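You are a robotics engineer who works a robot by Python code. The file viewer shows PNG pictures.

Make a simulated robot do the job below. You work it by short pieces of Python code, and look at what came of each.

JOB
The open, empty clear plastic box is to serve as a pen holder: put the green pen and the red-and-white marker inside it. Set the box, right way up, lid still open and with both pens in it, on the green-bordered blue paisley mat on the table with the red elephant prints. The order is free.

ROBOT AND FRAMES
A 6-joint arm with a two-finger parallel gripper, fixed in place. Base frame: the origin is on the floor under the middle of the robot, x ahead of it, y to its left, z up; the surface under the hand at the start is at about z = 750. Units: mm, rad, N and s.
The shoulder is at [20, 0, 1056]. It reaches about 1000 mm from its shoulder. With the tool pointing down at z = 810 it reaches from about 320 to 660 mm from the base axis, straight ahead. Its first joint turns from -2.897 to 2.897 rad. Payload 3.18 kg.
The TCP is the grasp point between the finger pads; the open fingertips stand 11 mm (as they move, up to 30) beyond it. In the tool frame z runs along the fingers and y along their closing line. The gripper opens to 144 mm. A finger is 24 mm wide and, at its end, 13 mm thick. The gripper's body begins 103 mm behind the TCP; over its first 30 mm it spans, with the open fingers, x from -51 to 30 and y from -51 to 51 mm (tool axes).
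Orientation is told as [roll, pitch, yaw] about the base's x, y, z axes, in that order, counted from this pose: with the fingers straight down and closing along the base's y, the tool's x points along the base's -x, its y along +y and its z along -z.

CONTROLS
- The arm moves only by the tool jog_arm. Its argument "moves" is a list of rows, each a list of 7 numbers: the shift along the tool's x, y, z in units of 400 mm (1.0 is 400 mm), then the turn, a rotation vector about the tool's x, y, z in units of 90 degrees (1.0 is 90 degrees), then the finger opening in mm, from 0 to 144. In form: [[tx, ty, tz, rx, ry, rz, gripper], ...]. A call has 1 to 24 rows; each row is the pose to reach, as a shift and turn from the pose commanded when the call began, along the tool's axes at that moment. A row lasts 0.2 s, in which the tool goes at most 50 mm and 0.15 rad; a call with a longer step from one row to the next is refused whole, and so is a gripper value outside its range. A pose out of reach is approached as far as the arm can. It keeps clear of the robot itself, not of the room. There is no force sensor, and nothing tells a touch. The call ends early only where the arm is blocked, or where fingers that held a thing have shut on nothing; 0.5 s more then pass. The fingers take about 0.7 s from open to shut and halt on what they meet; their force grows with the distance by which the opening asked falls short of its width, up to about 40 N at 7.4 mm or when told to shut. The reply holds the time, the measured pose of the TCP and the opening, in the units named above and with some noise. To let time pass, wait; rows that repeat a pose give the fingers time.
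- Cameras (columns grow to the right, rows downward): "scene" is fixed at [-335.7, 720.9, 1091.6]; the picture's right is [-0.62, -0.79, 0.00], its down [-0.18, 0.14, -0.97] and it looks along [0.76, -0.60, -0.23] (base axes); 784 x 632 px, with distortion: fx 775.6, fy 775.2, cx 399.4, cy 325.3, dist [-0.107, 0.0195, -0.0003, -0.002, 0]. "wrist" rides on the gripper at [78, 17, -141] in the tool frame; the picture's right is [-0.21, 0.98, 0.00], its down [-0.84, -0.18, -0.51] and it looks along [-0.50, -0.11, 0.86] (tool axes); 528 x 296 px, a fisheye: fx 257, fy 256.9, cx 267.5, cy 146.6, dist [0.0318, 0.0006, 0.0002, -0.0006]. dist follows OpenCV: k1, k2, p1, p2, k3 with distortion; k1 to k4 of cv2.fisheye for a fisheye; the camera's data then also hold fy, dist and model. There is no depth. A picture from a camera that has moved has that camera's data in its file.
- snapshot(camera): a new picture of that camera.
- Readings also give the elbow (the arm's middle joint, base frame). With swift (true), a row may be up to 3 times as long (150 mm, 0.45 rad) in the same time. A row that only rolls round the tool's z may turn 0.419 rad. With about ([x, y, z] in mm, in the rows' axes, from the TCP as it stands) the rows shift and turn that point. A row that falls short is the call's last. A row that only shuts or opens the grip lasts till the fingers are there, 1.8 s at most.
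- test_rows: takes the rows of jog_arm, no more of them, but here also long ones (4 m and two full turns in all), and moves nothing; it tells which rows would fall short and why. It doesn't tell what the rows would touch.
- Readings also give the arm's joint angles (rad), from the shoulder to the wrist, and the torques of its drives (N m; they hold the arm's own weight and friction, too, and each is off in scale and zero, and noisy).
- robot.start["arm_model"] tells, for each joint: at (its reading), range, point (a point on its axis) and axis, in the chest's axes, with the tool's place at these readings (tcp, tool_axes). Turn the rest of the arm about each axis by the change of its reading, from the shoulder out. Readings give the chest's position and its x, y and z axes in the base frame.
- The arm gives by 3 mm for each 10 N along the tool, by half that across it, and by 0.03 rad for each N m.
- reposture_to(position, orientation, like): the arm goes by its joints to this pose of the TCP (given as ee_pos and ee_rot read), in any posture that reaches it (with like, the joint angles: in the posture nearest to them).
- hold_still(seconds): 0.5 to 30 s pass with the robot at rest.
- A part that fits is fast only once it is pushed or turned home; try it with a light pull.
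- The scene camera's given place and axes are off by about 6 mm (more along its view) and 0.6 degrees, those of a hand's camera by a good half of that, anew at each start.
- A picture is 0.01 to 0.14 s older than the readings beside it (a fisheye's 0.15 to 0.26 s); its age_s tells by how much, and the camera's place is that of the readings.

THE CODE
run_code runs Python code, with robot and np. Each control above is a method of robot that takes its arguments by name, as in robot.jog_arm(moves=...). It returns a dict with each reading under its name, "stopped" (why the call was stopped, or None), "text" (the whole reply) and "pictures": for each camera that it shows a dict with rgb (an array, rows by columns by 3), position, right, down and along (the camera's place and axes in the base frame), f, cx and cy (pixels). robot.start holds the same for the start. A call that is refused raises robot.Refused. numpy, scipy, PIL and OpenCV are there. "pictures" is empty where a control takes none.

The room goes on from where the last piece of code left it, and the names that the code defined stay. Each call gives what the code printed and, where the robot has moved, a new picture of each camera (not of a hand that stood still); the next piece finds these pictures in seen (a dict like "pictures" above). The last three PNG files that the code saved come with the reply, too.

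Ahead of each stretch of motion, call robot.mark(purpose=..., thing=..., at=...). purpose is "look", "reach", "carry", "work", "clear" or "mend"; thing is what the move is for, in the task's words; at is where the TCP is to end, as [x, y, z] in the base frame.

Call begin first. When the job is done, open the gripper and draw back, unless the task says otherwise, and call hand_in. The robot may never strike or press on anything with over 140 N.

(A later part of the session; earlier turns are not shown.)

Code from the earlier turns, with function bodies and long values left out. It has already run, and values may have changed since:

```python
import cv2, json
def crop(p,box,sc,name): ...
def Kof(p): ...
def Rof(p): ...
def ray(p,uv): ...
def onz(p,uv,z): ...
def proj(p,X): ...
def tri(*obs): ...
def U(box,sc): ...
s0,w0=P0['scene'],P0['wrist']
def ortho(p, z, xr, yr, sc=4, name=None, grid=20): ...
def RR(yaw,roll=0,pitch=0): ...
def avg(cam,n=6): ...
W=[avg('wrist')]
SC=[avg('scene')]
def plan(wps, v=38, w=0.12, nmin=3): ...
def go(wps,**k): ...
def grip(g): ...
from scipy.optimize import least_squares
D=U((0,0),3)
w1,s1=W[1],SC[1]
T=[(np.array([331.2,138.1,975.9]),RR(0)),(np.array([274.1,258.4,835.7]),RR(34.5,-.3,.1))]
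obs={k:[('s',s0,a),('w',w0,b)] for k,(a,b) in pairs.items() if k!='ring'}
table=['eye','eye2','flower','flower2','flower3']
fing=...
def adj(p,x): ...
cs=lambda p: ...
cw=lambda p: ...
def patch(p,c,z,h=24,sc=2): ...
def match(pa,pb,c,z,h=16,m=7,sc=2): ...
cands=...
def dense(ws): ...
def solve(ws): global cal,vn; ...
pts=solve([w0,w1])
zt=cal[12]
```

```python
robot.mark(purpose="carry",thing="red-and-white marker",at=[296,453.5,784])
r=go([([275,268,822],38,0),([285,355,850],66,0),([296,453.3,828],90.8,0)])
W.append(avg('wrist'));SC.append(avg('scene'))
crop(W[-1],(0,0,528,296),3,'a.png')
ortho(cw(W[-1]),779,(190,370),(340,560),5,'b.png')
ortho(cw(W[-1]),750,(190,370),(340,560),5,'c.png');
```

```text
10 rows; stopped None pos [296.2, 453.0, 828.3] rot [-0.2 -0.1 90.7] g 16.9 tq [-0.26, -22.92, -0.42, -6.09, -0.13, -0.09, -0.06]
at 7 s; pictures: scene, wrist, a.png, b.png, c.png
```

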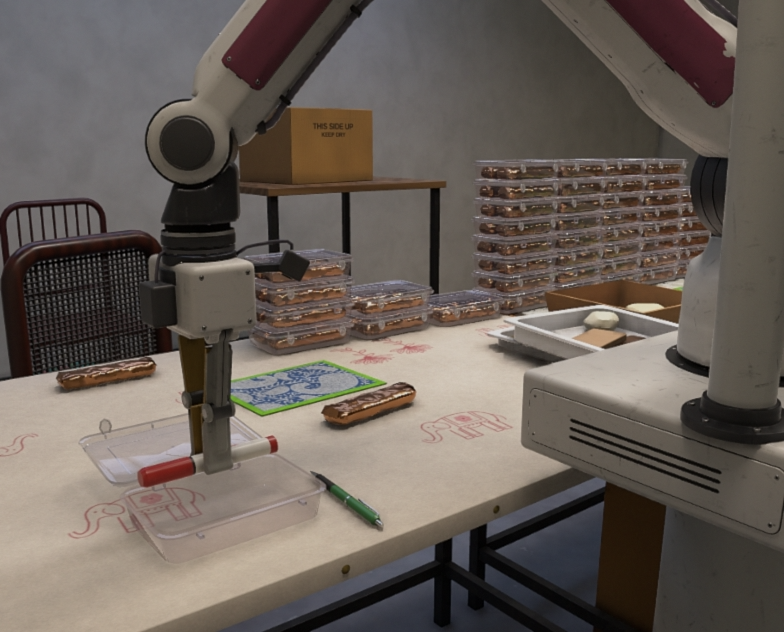

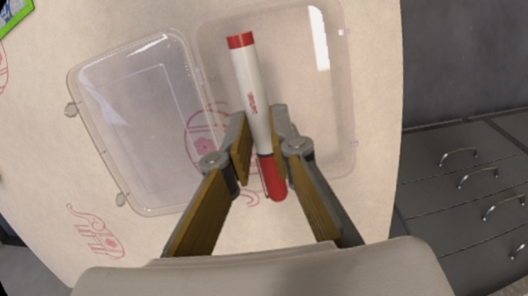

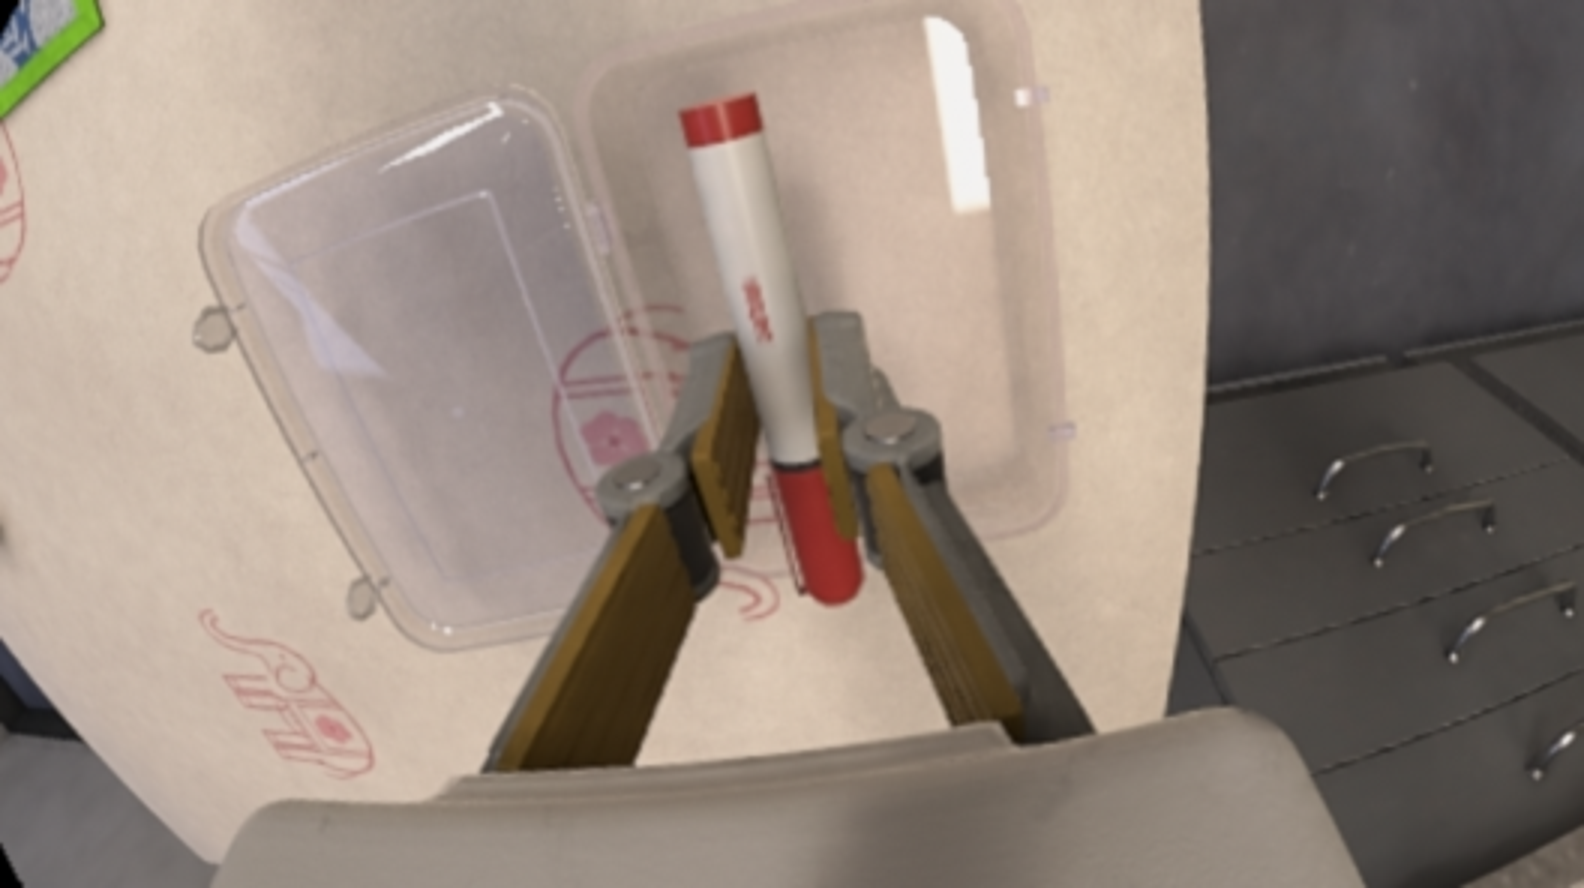

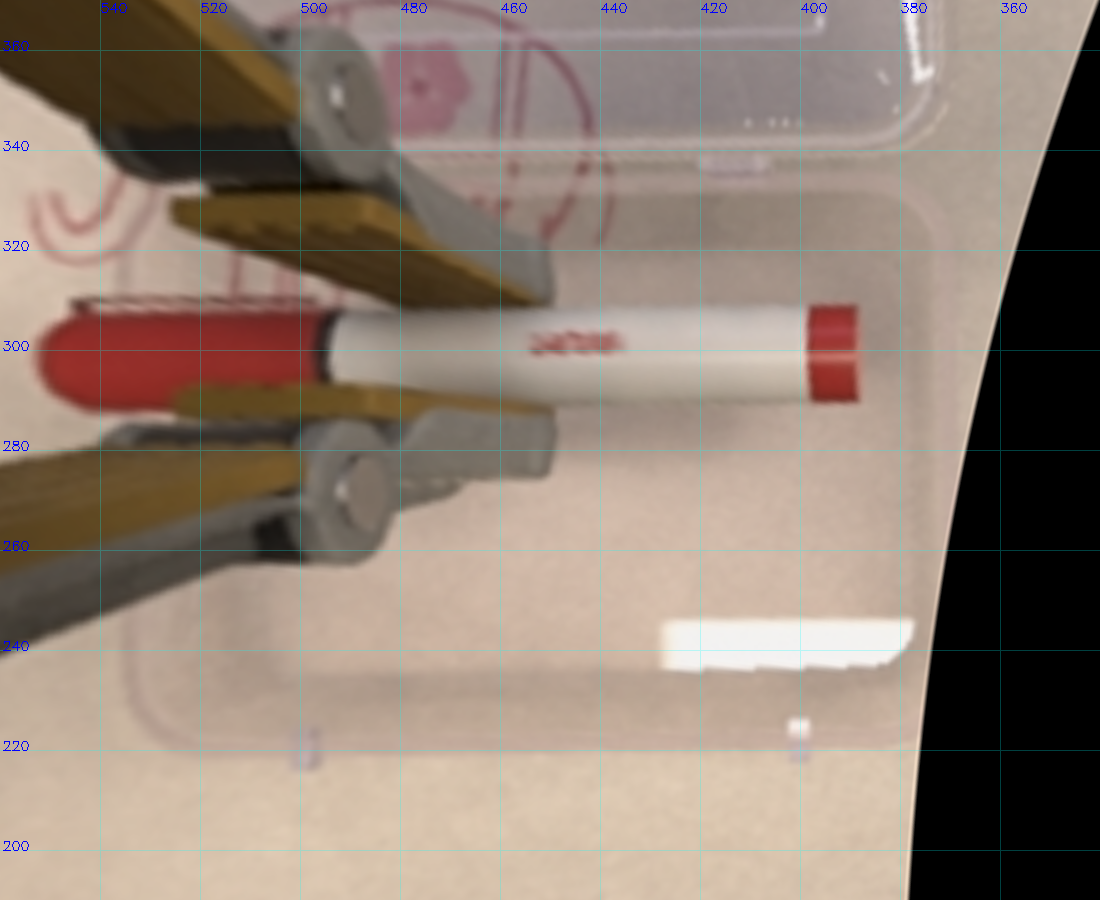

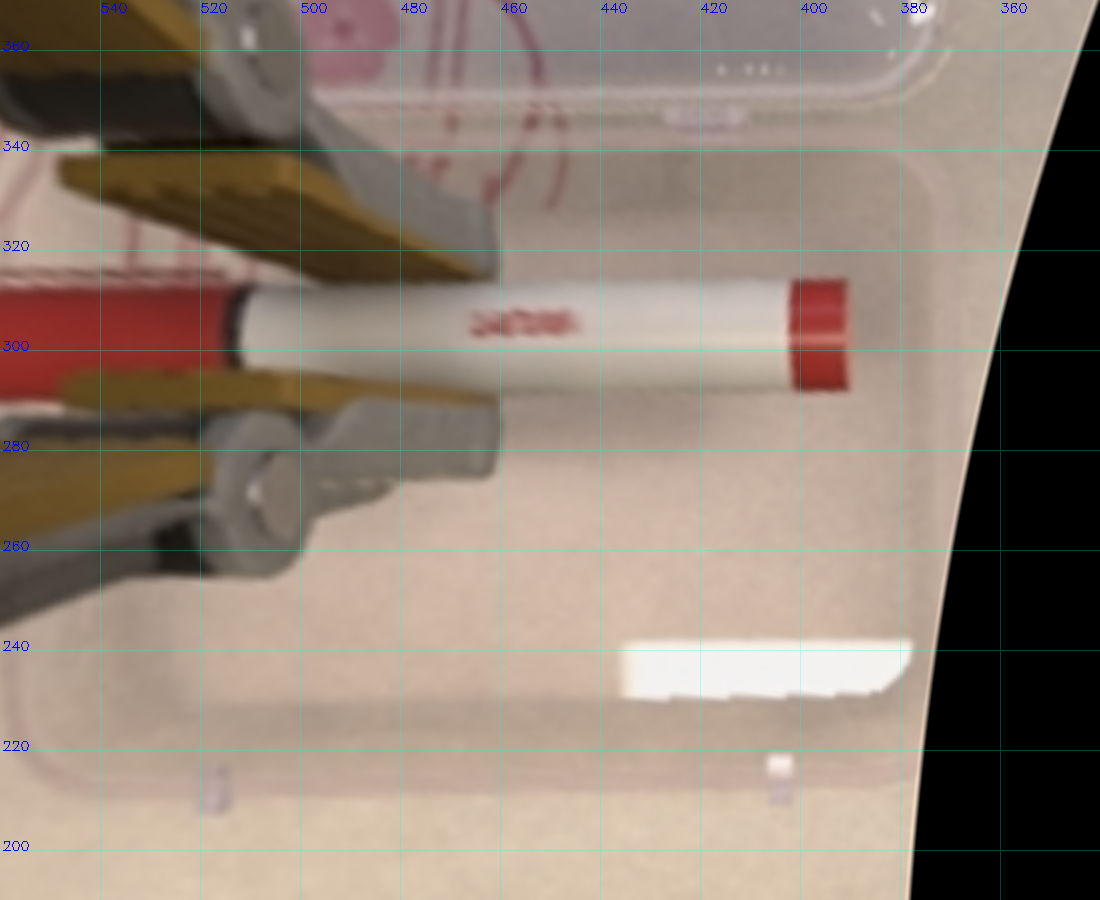

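```python
w2,w3=W[2],W[3]
obs['eye'].append(('w',w2,D(331,437)));obs['flower3'].append(('w',w2,D(191,367)));obs['mat_nr'].append(('w',w2,D(205,691)))
obs['latch1']+= [('w',w2,D(1344,440)),('w',w3,D(1036,96))];obs['latch2']+=[('w',w2,D(1498,541)),('w',w3,D(1064,431))]
obs['penend'].append(('w',w2,D(1263,167)));obs['penring'].append(('w',w2,D(1130,355)))
obs['flower'].append(('w',w3,D(615,441)));obs['tab1'].append(('w',w3,D(213,331)));obs['tab2'].append(('w',w3,D(361,598)));obs['mat_nl'].append(('w',w3,D(102,24)))
dense([w1,w2,w3]);pts=solve([w0,w1,w2,w3]);zt=cal[12]
for k,v in pts.items():
    if not k.startswith('d_'):print(k,v)
print('marker ends',onz(cw(w3),D(719,105),zt+9+46),onz(cw(w3),D(835,590),zt+9+46))
def enh(p,k=2.5):
    q=dict(p);a=p['rgb'].astype(np.float32);b=cv2.GaussianBlur(a,(0,0),8);q['rgb']=np.clip(b*.85+(cv2.GaussianBlur(a,(0,0),.5)-b)*k,0,255).astype(np.uint8);return q
ortho(enh(cw(w3)),zt+31,(190,370),(340,560),5,'a.png')
ortho(enh(cs(SC[0])),zt+31,(190,370),(340,560),5,'b.png')
ortho(enh(cs(SC[0])),zt,(190,370),(340,560),5,'c.png');
```

```text
{'d_300_70': 4, 'd_300_125': 4, 'd_350_65': 4, 'd_346_90': 4, 'd_345_140': 4, 'd_320_165': 4, 'd_640_20': 4, 'd_700_18': 4, 'd_650_-72': 4, 'd_715_-75': 3, 'd_320_485': 4, 'd_320_530': 4, 'd_365_496': 3, 'd_365_470': 4, 'd_370_535': 3, 'd_592_640': 2, 'd_630_610': 2, 'd_635_655': 2, 'd_620_560': 2, 'd_595_595': 2}
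[-1.94, -2.13, -10.82, -0.09, -0.23, -0.08, 4.37, 1.58, -2.5, 0.17, 0.12, -0.09, 748.31, 10.81, 30.16, 11.62, 1.16] rms 0.6470148248288405
sd [1.65, 0.93, 1.64, 0.05, 0.11, 0.05, 0.32, 0.45, 0.67, 0.09, 0.07, 0.09, 0.8, 0.57, 0.6, 0.24, 0.28]
mat_nl [505.2 292.  751.1]
mat_nr [516.5  82.7 751.2]
mat_fr [673.7  91.5 751.8]
mat_fl [662.4 300.2 750.6]
pentip [315.4 336.3 753.3]
tab1 [452.6 405.7 802. ]
tab2 [451.2 505.9 801.8]
flower [363.6 492.7 748.3]
flower2 [606.5 311.5 748.3]
eye [347.9 145.8 748.3]
eye2 [368.5 547.8 748.3]
flower3 [344.3  91.  748.3]
penring [232.7 342.7 753.5]
penend [173.5 347.  754.1]
latch1 [219.8 402.1 775. ]
latch2 [218.7 502.4 774.6]
mend [219.3 223.  756.6]
marker ends [295.7 388.3 803.3] [295.1 524.1 803.3]
at 7 s; pictures: a.png, b.png, c.png
```

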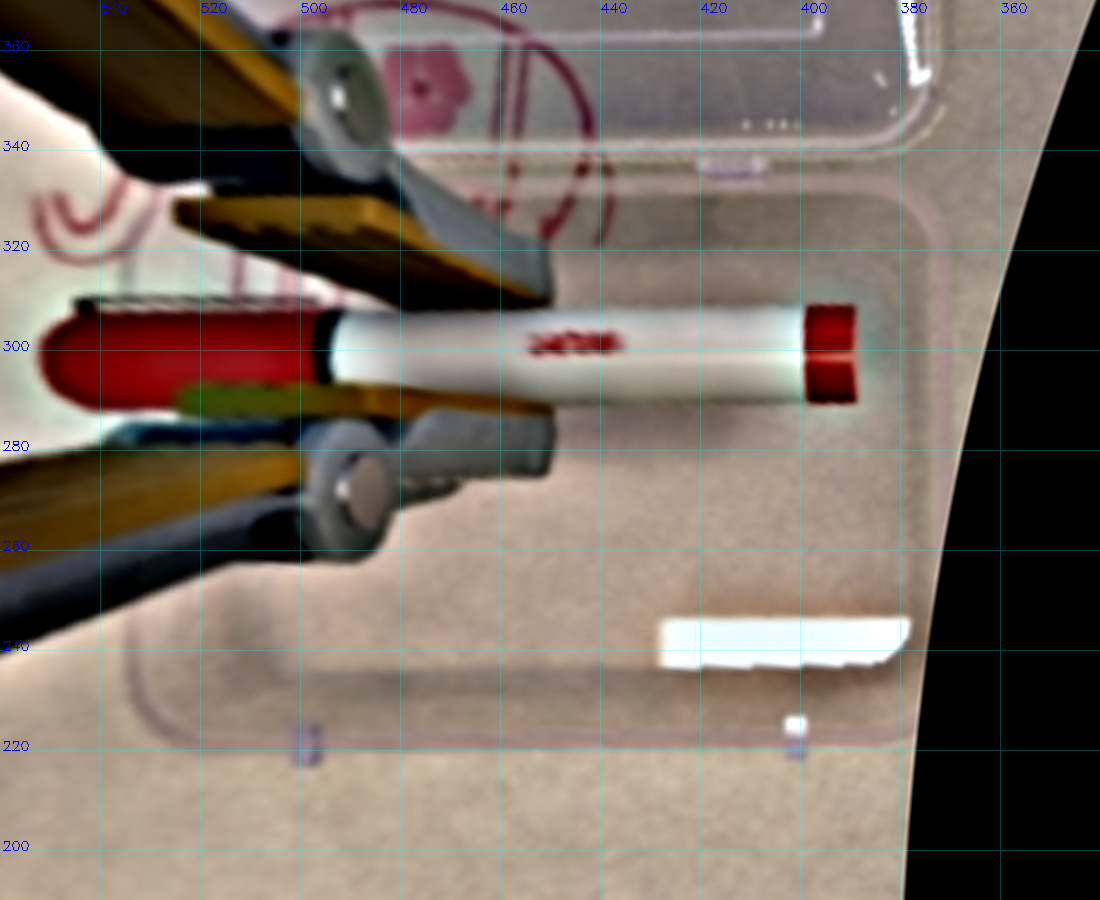

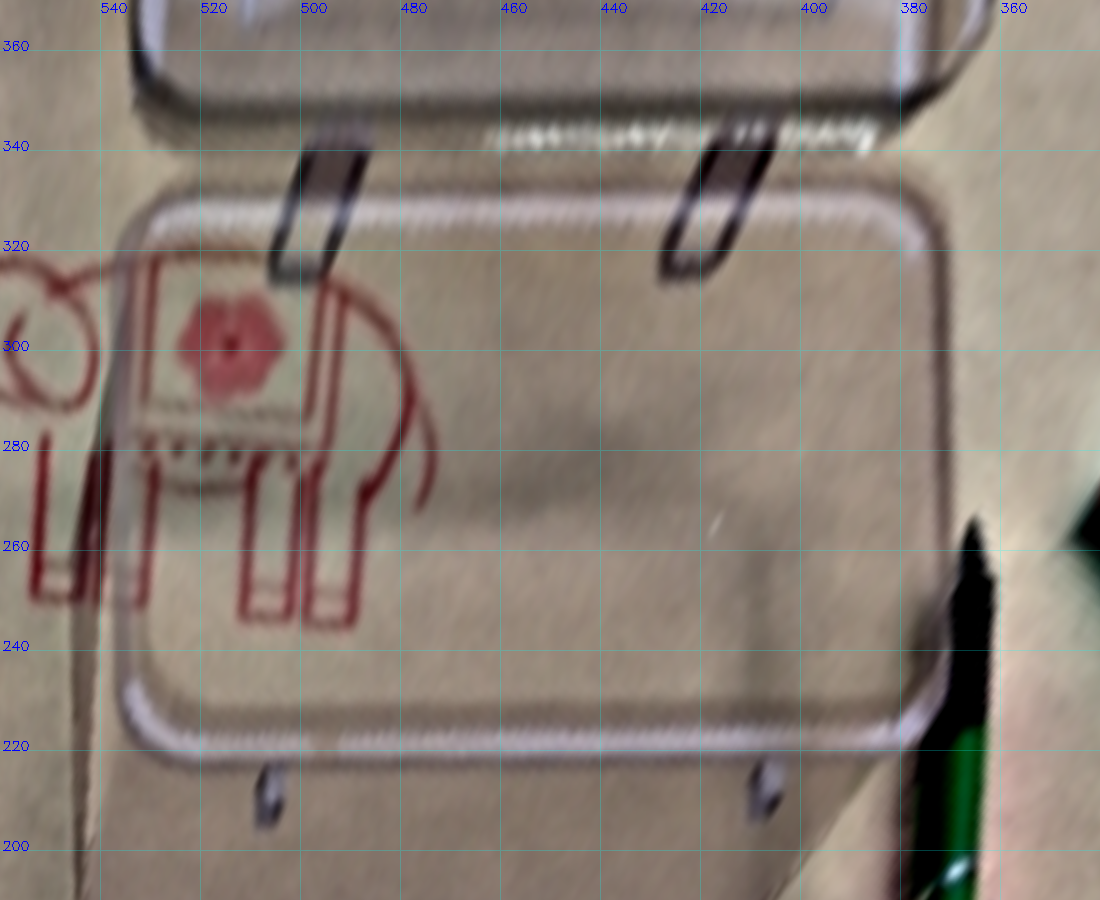

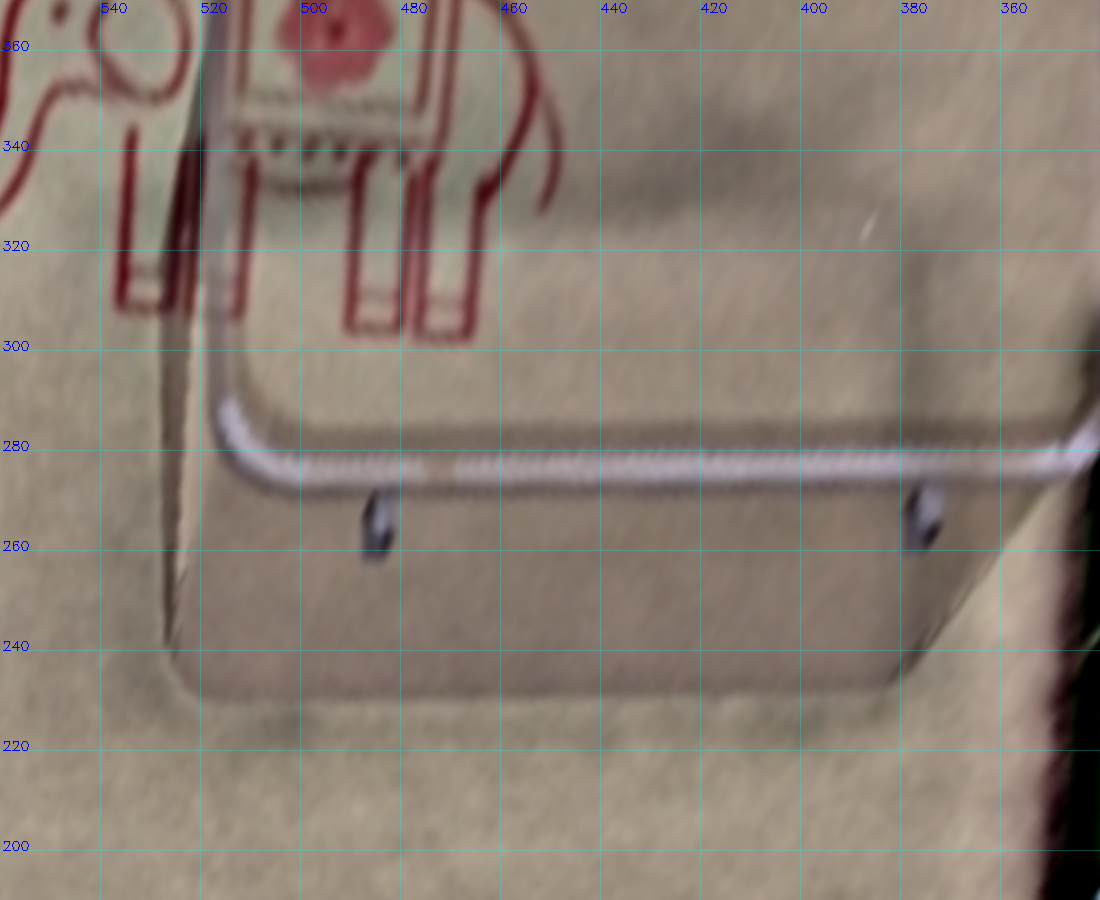

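```python
robot.mark(purpose="carry",thing="red-and-white marker",at=[295,451,783.5])
r=go([([295,451.2,783.3],90.7,0)],v=18)
if r['stopped'] is None and r['ee_pos'][2]<786:
    robot.mark(purpose="clear",thing="red-and-white marker",at=[295,451,783.5])
    r=grip(25)
W.append(avg('wrist'));SC.append(avg('scene'))
crop(W[-1],(0,0,528,296),3,'a.png');crop(SC[-1],(60,380,400,580),4,'b.png')
ortho(cw(w2),zt+5.5,(160,340),(290,400),6,'c.png',grid=10);
```

```text
4 rows; stopped None pos [295.6, 451.3, 784.4] rot [-0.3 -0.2 90.7] g 16.9 tq [0.33, -23.25, -0.39, -5.53, 0.1, -0.17, -0.03]
grip; stopped None pos [295.1, 451.8, 783.4] rot [ 0.   0.1 90.7] g 25.3 tq [-0.44, -23.72, -0.61, -5.57, -0.11, -0.08, 0.03]
at 9 s; pictures: scene, wrist, a.png, b.png, c.png
```

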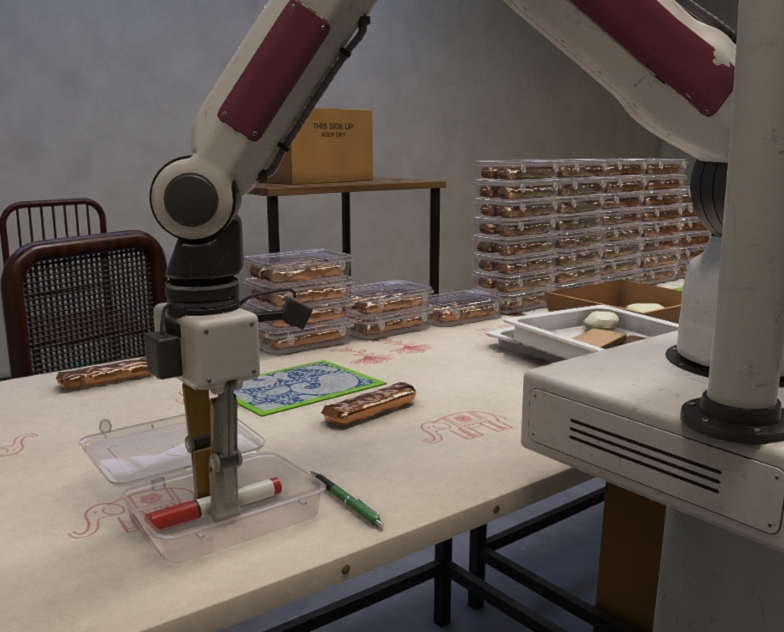

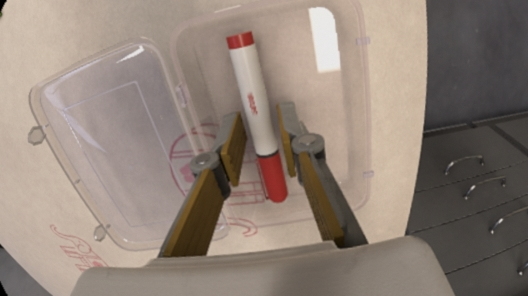

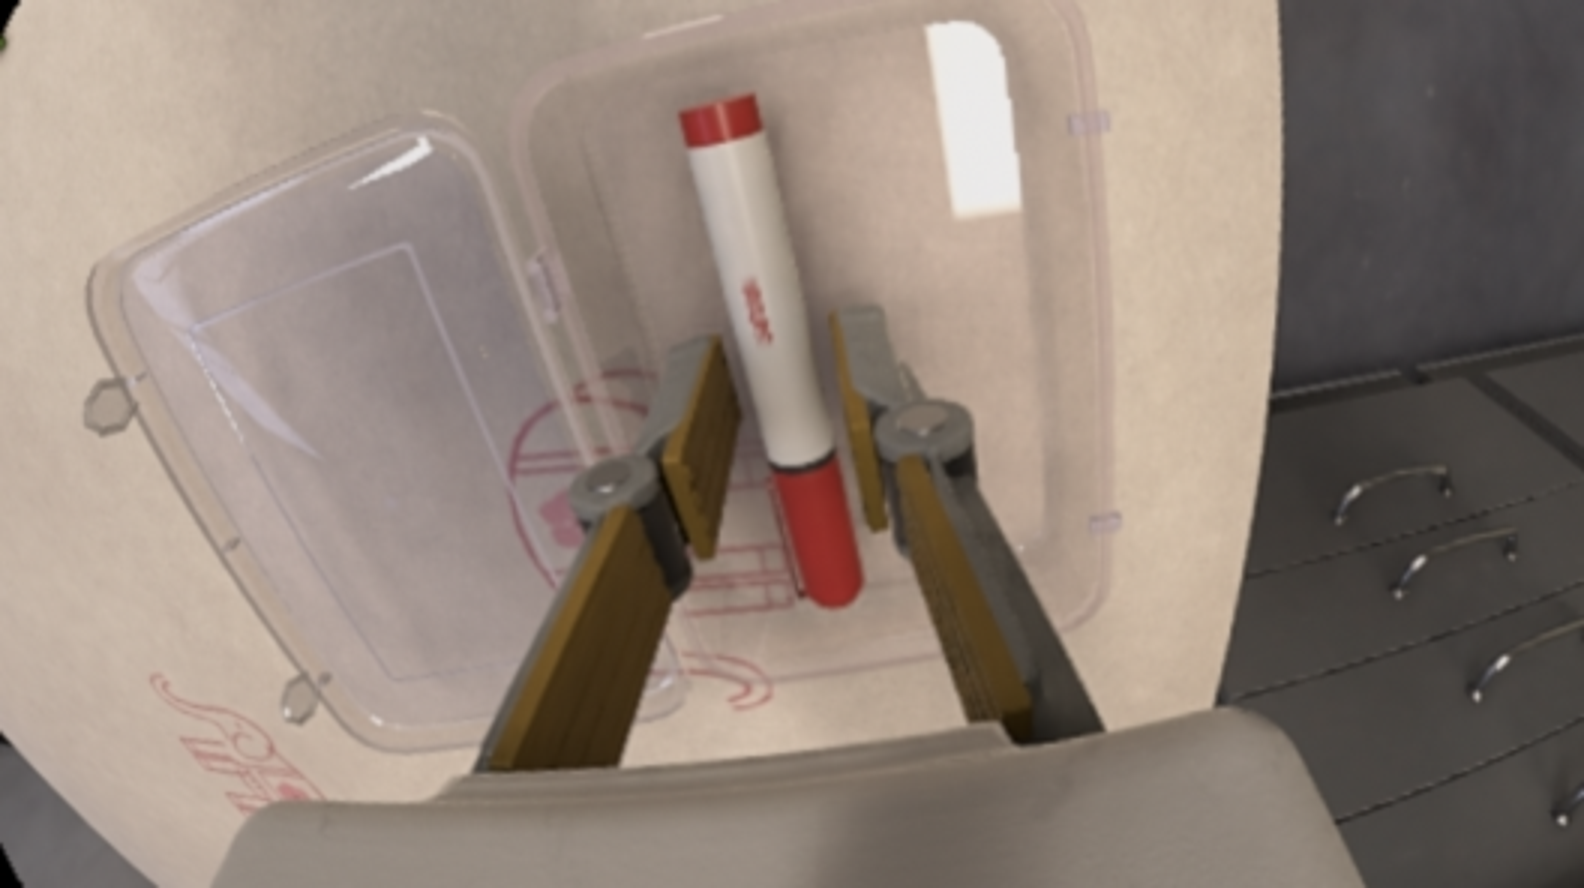

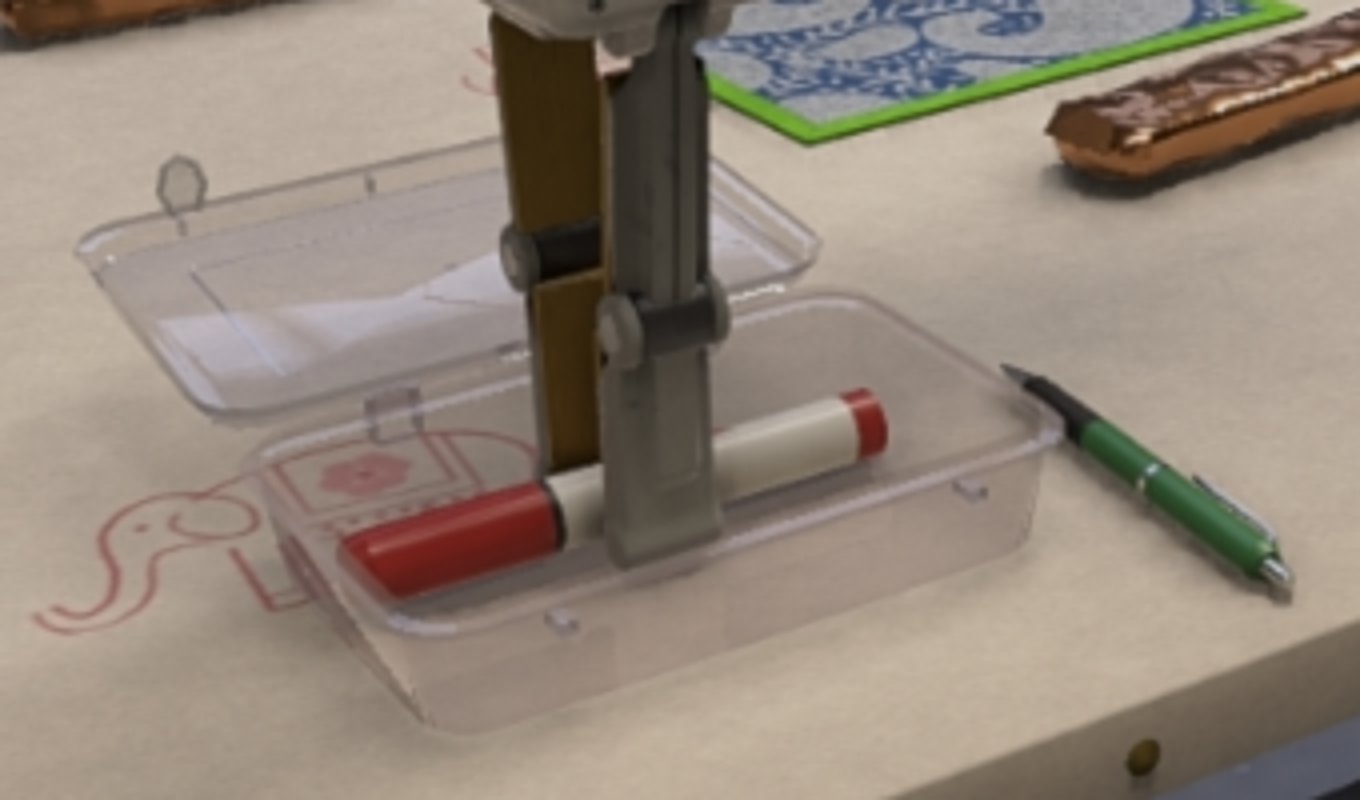

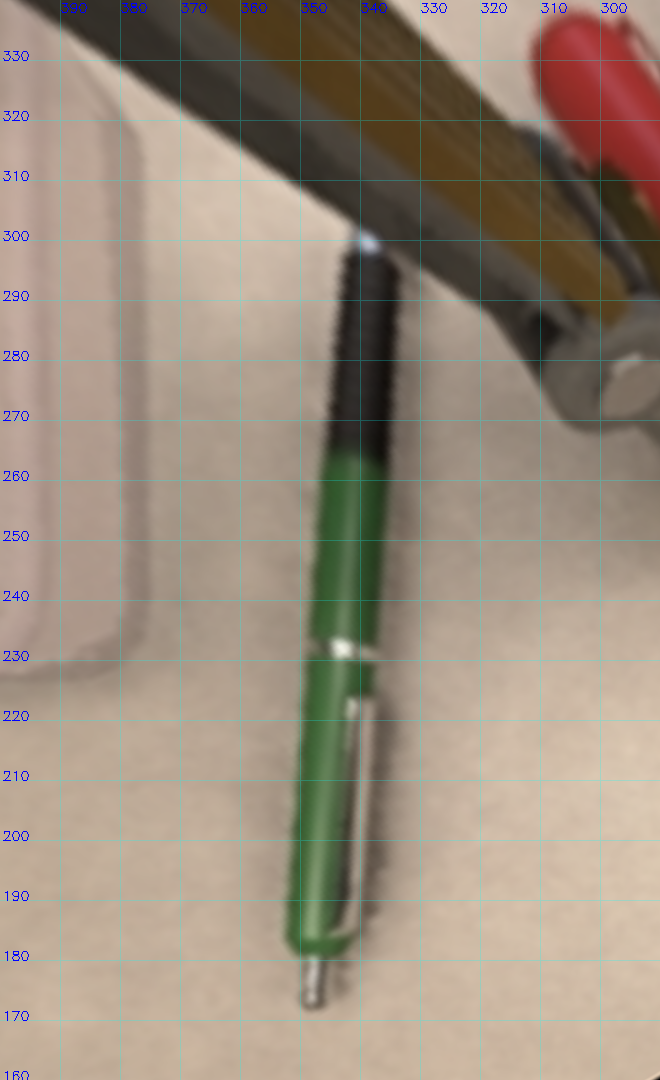

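```python
robot.mark(purpose="reach",thing="green pen",at=[244,341.5,780])
r=go([([294.5,450,825],89,25),([270,392,848],43,22),([244.3,341.3,818],-4.4,19)],w=.135)
W.append(avg('wrist'));SC.append(avg('scene'))
crop(W[-1],(0,0,528,296),3,'a.png');crop(SC[-1],(240,380,440,560),5,'b.png')
ortho(cw(W[-1]),zt+5.5,(160,340),(290,400),6,'c.png',grid=10);
```

```text
17 rows; stopped None pos [244.9, 340.9, 818.0] rot [-0.1 -0.2 -4.5] g 19.4 tq [0.32, -17.76, -0.47, -4.3, 0.05, -0.12, 0.03]
at 13 s; pictures: scene, wrist, a.png, b.png, c.png
```

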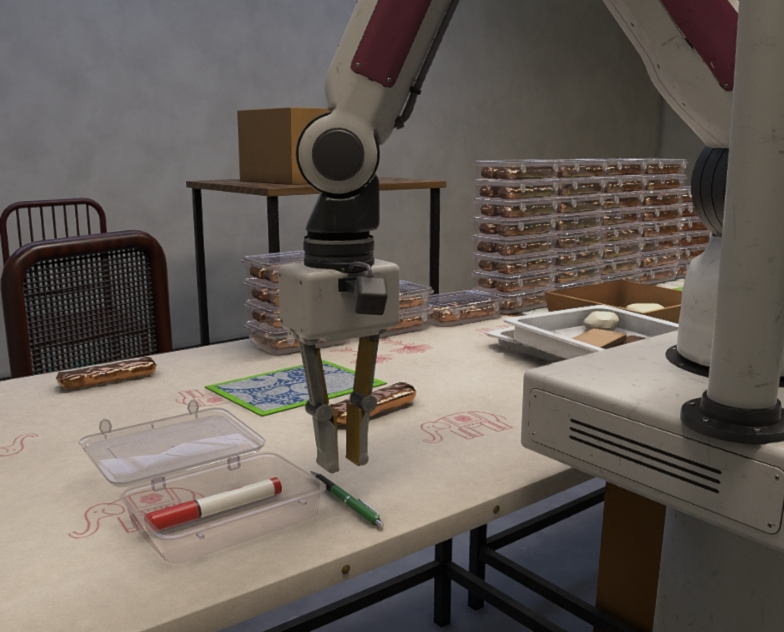

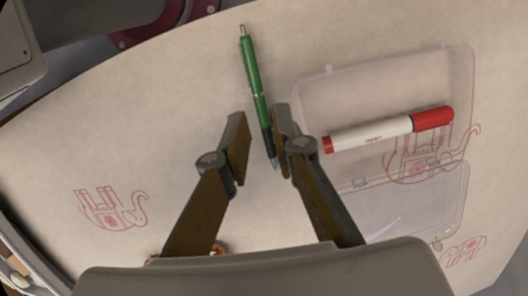

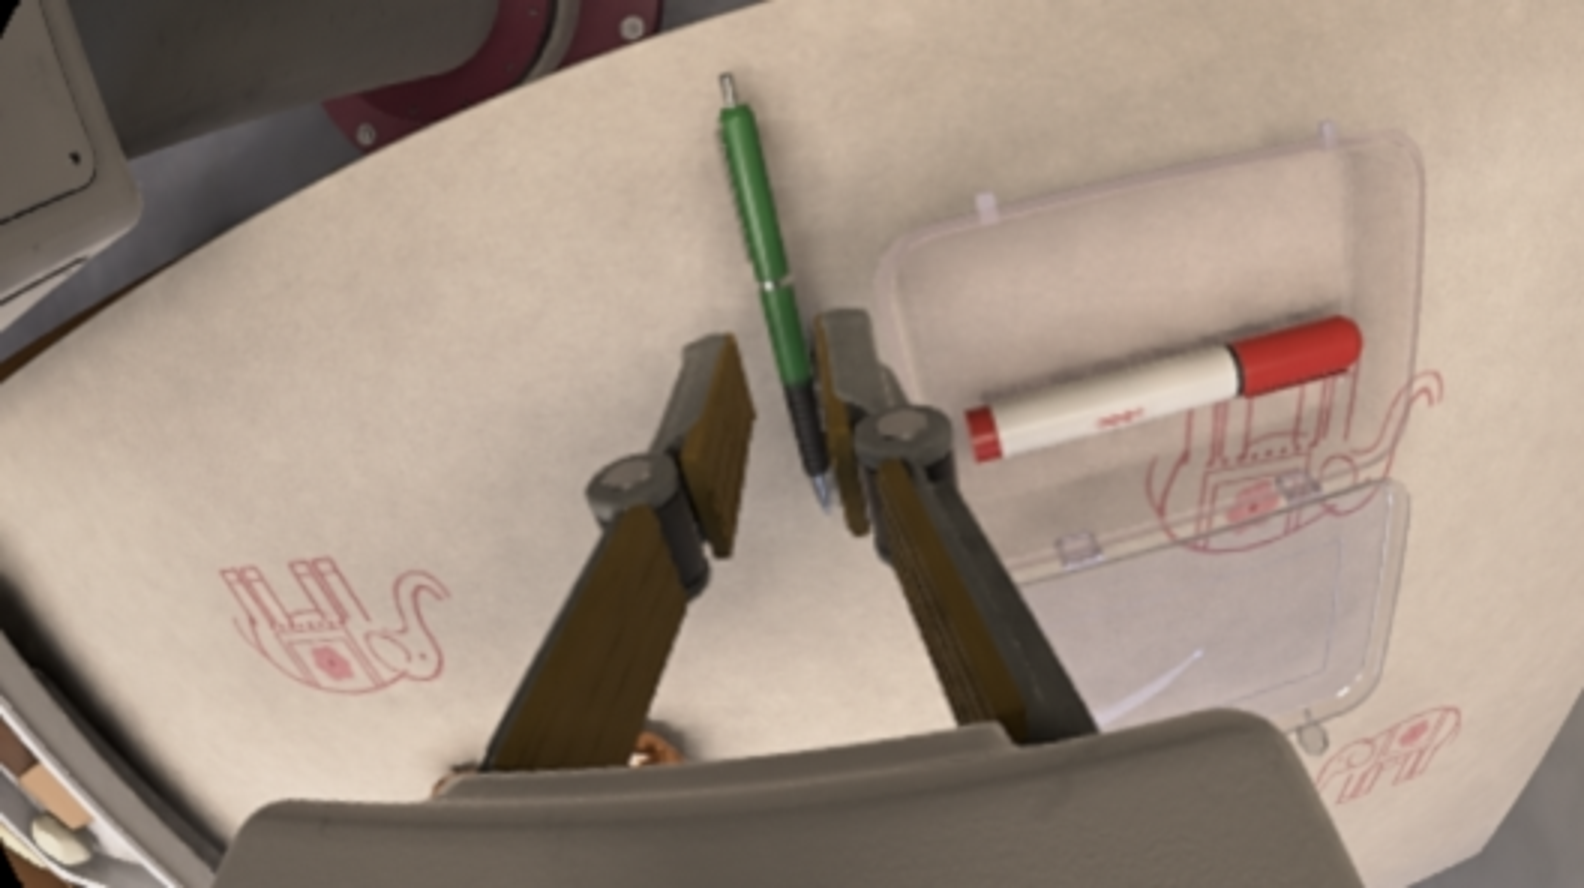

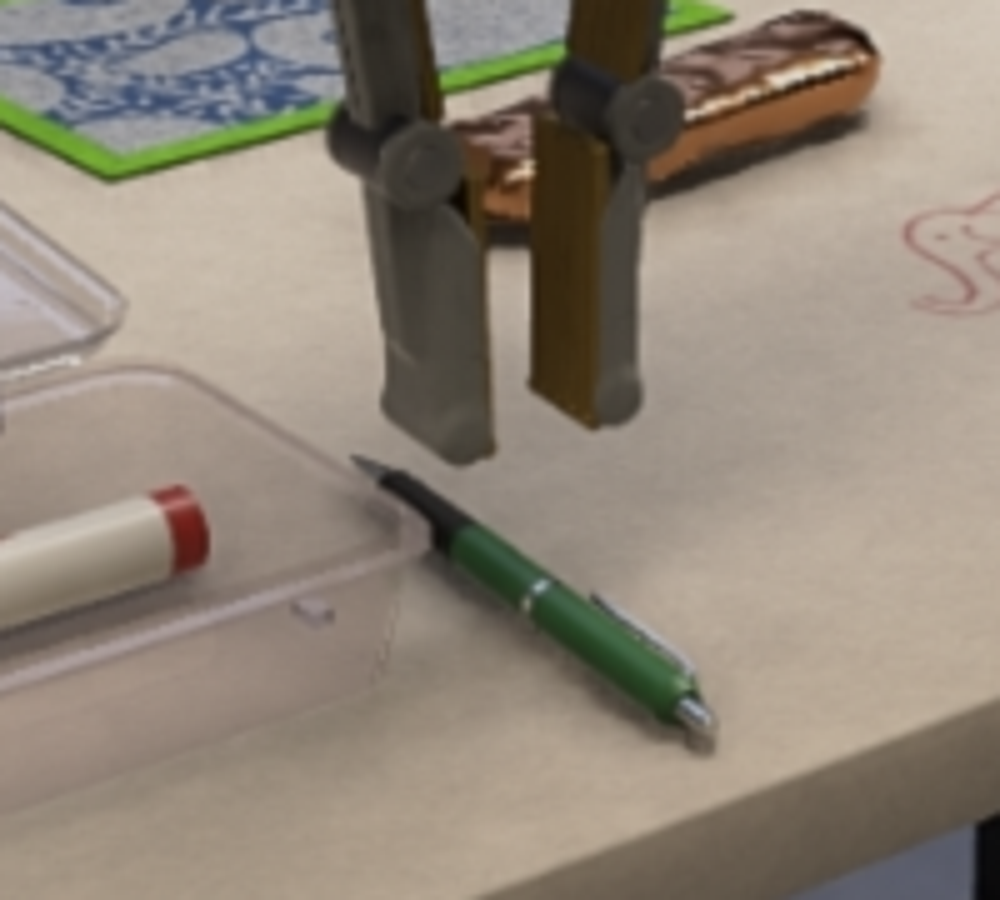

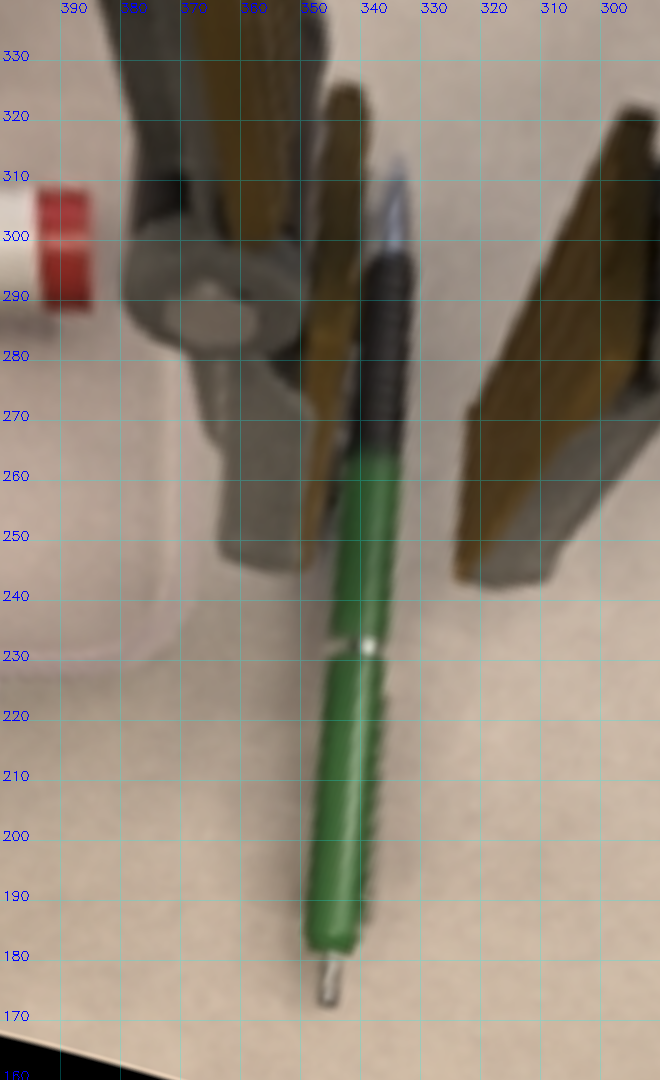

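```python
w4,w5=W[4],W[5]
G=U((240,380),5)
obs['eye'].append(('w',w5,D(423,656)));obs['flower3'].append(('w',w5,D(332,662)));obs['flower'].append(('w',w5,D(1254,507)))
obs['latch1']+= [('w',w4,D(1094,123)),('w',w5,D(986,203))];obs['latch2']+=[('w',w4,D(1108,522)),('w',w5,D(1328,131))]
obs['penend'].append(('w',w5,D(726,76)));obs['pentip'].append(('w',w5,D(827,515)))
obs['penring']=[('s',s0,G(535,598)),('w',w1,D(1087,282)),('w',w2,D(1129,355)),('w',w5,D(776,286))]
obs['tab1'].append(('w',w4,D(109,407)));obs['tab2']+=[('w',w4,D(298,700)),('w',w5,D(1313,739))]
dense([w1,w2,w3,w4,w5]);pts=solve([w0,w1,w2,w3,w4,w5]);zt=cal[12]
for k,v in pts.items():
    if not k.startswith('d_'):print(k,v,[ (proj(cs(p) if t=='s' else cw(p),pts[k])[0]-uv).round(1).tolist() for t,p,uv in obs[k]])
print('tip corner',tri((cs(s0),G(597,428)),(cw(w5),D(733,334))),tri((cs(s0),G(529,384)),(cw(w5),D(755,411))))
print(onz(cw(w5),D(776,286),zt+5),onz(cw(w5),D(726,73),zt+5),onz(cw(w5),D(827,515),zt+5))
```

```text
{'d_300_70': 5, 'd_300_125': 5, 'd_350_65': 5, 'd_346_90': 5, 'd_345_140': 5, 'd_320_165': 5, 'd_640_20': 4, 'd_700_18': 4, 'd_650_-72': 4, 'd_715_-75': 2, 'd_320_485': 4, 'd_320_530': 4, 'd_365_496': 3, 'd_365_470': 4, 'd_370_535': 3, 'd_592_640': 3, 'd_630_610': 4, 'd_635_655': 3, 'd_620_560': 3, 'd_595_595': 4}
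[-1.02, -2.38, -8.24, -0.11, -0.27, -0.12, 4.41, 1.47, -2.21, 0.17, 0.19, -0.22, 748.91, 10.9, 30.07, 11.64, 1.07] rms 0.8513969988437212
sd [1.52, 0.91, 1.41, 0.04, 0.1, 0.05, 0.3, 0.41, 0.62, 0.07, 0.07, 0.08, 0.76, 0.57, 0.59, 0.24, 0.28]
mat_nl [504.2 291.9 751.6] [[-0.3, 0.2], [0.1, -0.7], [-1.7, 0.8], [0.7, -1.0]]
mat_nr [515.5  83.2 751.8] [[-0.1, 0.1], [0.3, -0.6], [-1.7, -0.5], [-0.9, -0.1]]
mat_fr [672.2  92.1 752.3] [[-0.0, -0.0], [0.2, -0.5]]
mat_fl [660.6 300.2 751.1] [[0.1, 0.1], [0.3, -0.5]]
pentip [314.9 335.6 753.9] [[0.1, -0.2], [-0.3, -0.6], [2.1, 0.2]]
tab1 [451.6 405.  802.1] [[0.2, 0.3], [0.2, -0.6], [0.6, -0.9], [0.8, 1.2]]
tab2 [450.2 505.  802.3] [[0.2, -0.0], [-0.3, -0.4], [0.4, -0.1], [1.2, 0.5], [2.1, -1.4]]
flower [362.7 491.9 748.9] [[0.1, 0.2], [-0.0, -0.5], [-0.9, 1.6], [0.6, -0.2], [1.3, -1.1]]
flower2 [604.9 311.4 748.9] [[0.2, -0.0], [0.4, -0.4]]
eye [347.5 145.9 748.9] [[-0.5, 0.1], [0.1, -0.8], [-1.4, -0.5], [-1.1, 0.3], [2.0, 1.4]]
eye2 [367.5 546.7 748.9] [[-0.1, -0.2], [-0.1, -0.8]]
flower3 [343.8  91.3 748.9] [[-0.2, 0.2], [-0.0, -1.1], [-1.3, -0.6], [-0.9, 0.3], [2.0, 2.1]]
penring [233.  342.  754.5] [[2.1, 0.5], [-0.7, 1.5], [-1.1, 2.3], [1.1, -0.3]]
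penend [173.6 346.2 754.8] [[0.7, 0.1], [-0.0, 1.1], [-1.3, 1.1], [0.6, 0.4]]
latch1 [219.5 401.2 775.5] [[0.8, 0.2], [0.3, 1.4], [-1.6, 0.6], [1.1, -0.5], [-0.0, 0.9], [1.3, 0.1]]
latch2 [218.1 501.2 775.1] [[0.4, 0.0], [-0.0, 1.7], [-1.0, -0.1], [0.7, 0.1], [-0.1, 0.6], [0.2, -0.9]]
mend [219.1 222.8 757.2] [[0.0, 0.0], [-0.6, -0.1]]
tip corner (array([230.4, 331.6, 789. ]), [0.4, 0.4]) (array([252. , 331.4, 790.6]), [0.7, 0.7])
[233.1 341.  753.9] [172.4 346.  753.9] [314.  333.7 753.9]
at 13 s; pictures: none, as the robot has not moved
```

```python
robot.mark(purpose="reach",thing="green pen",at=[243.6,340.6,780.5])
r=go([([243.6,340.6,780.4],-4.7,19)],v=18)
if r['stopped'] is None: r=grip(0)
W.append(avg('wrist'));SC.append(avg('scene'))
crop(W[-1],(0,0,528,296),3,'a.png');crop(SC[-1],(240,380,440,560),5,'b.png')
ortho(cw(W[-1]),zt+5.5,(160,340),(290,400),6,'c.png',grid=10);
```

```text
4 rows; stopped None pos [243.6, 339.6, 780.0] rot [-0.1 -0.2 -4.4] g 19.4 tq [0.35, -18.51, -0.25, -4.14, -0.03, -0.08, -0.01]
grip; stopped None pos [243.7, 339.7, 779.9] rot [-0.1 -0.2 -4.4] g 10.0 tq [0.24, -19.05, -0.18, -3.84, 0.01, 0.02, -0.03]
at 15 s; pictures: scene, wrist, a.png, b.png, c.png
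```

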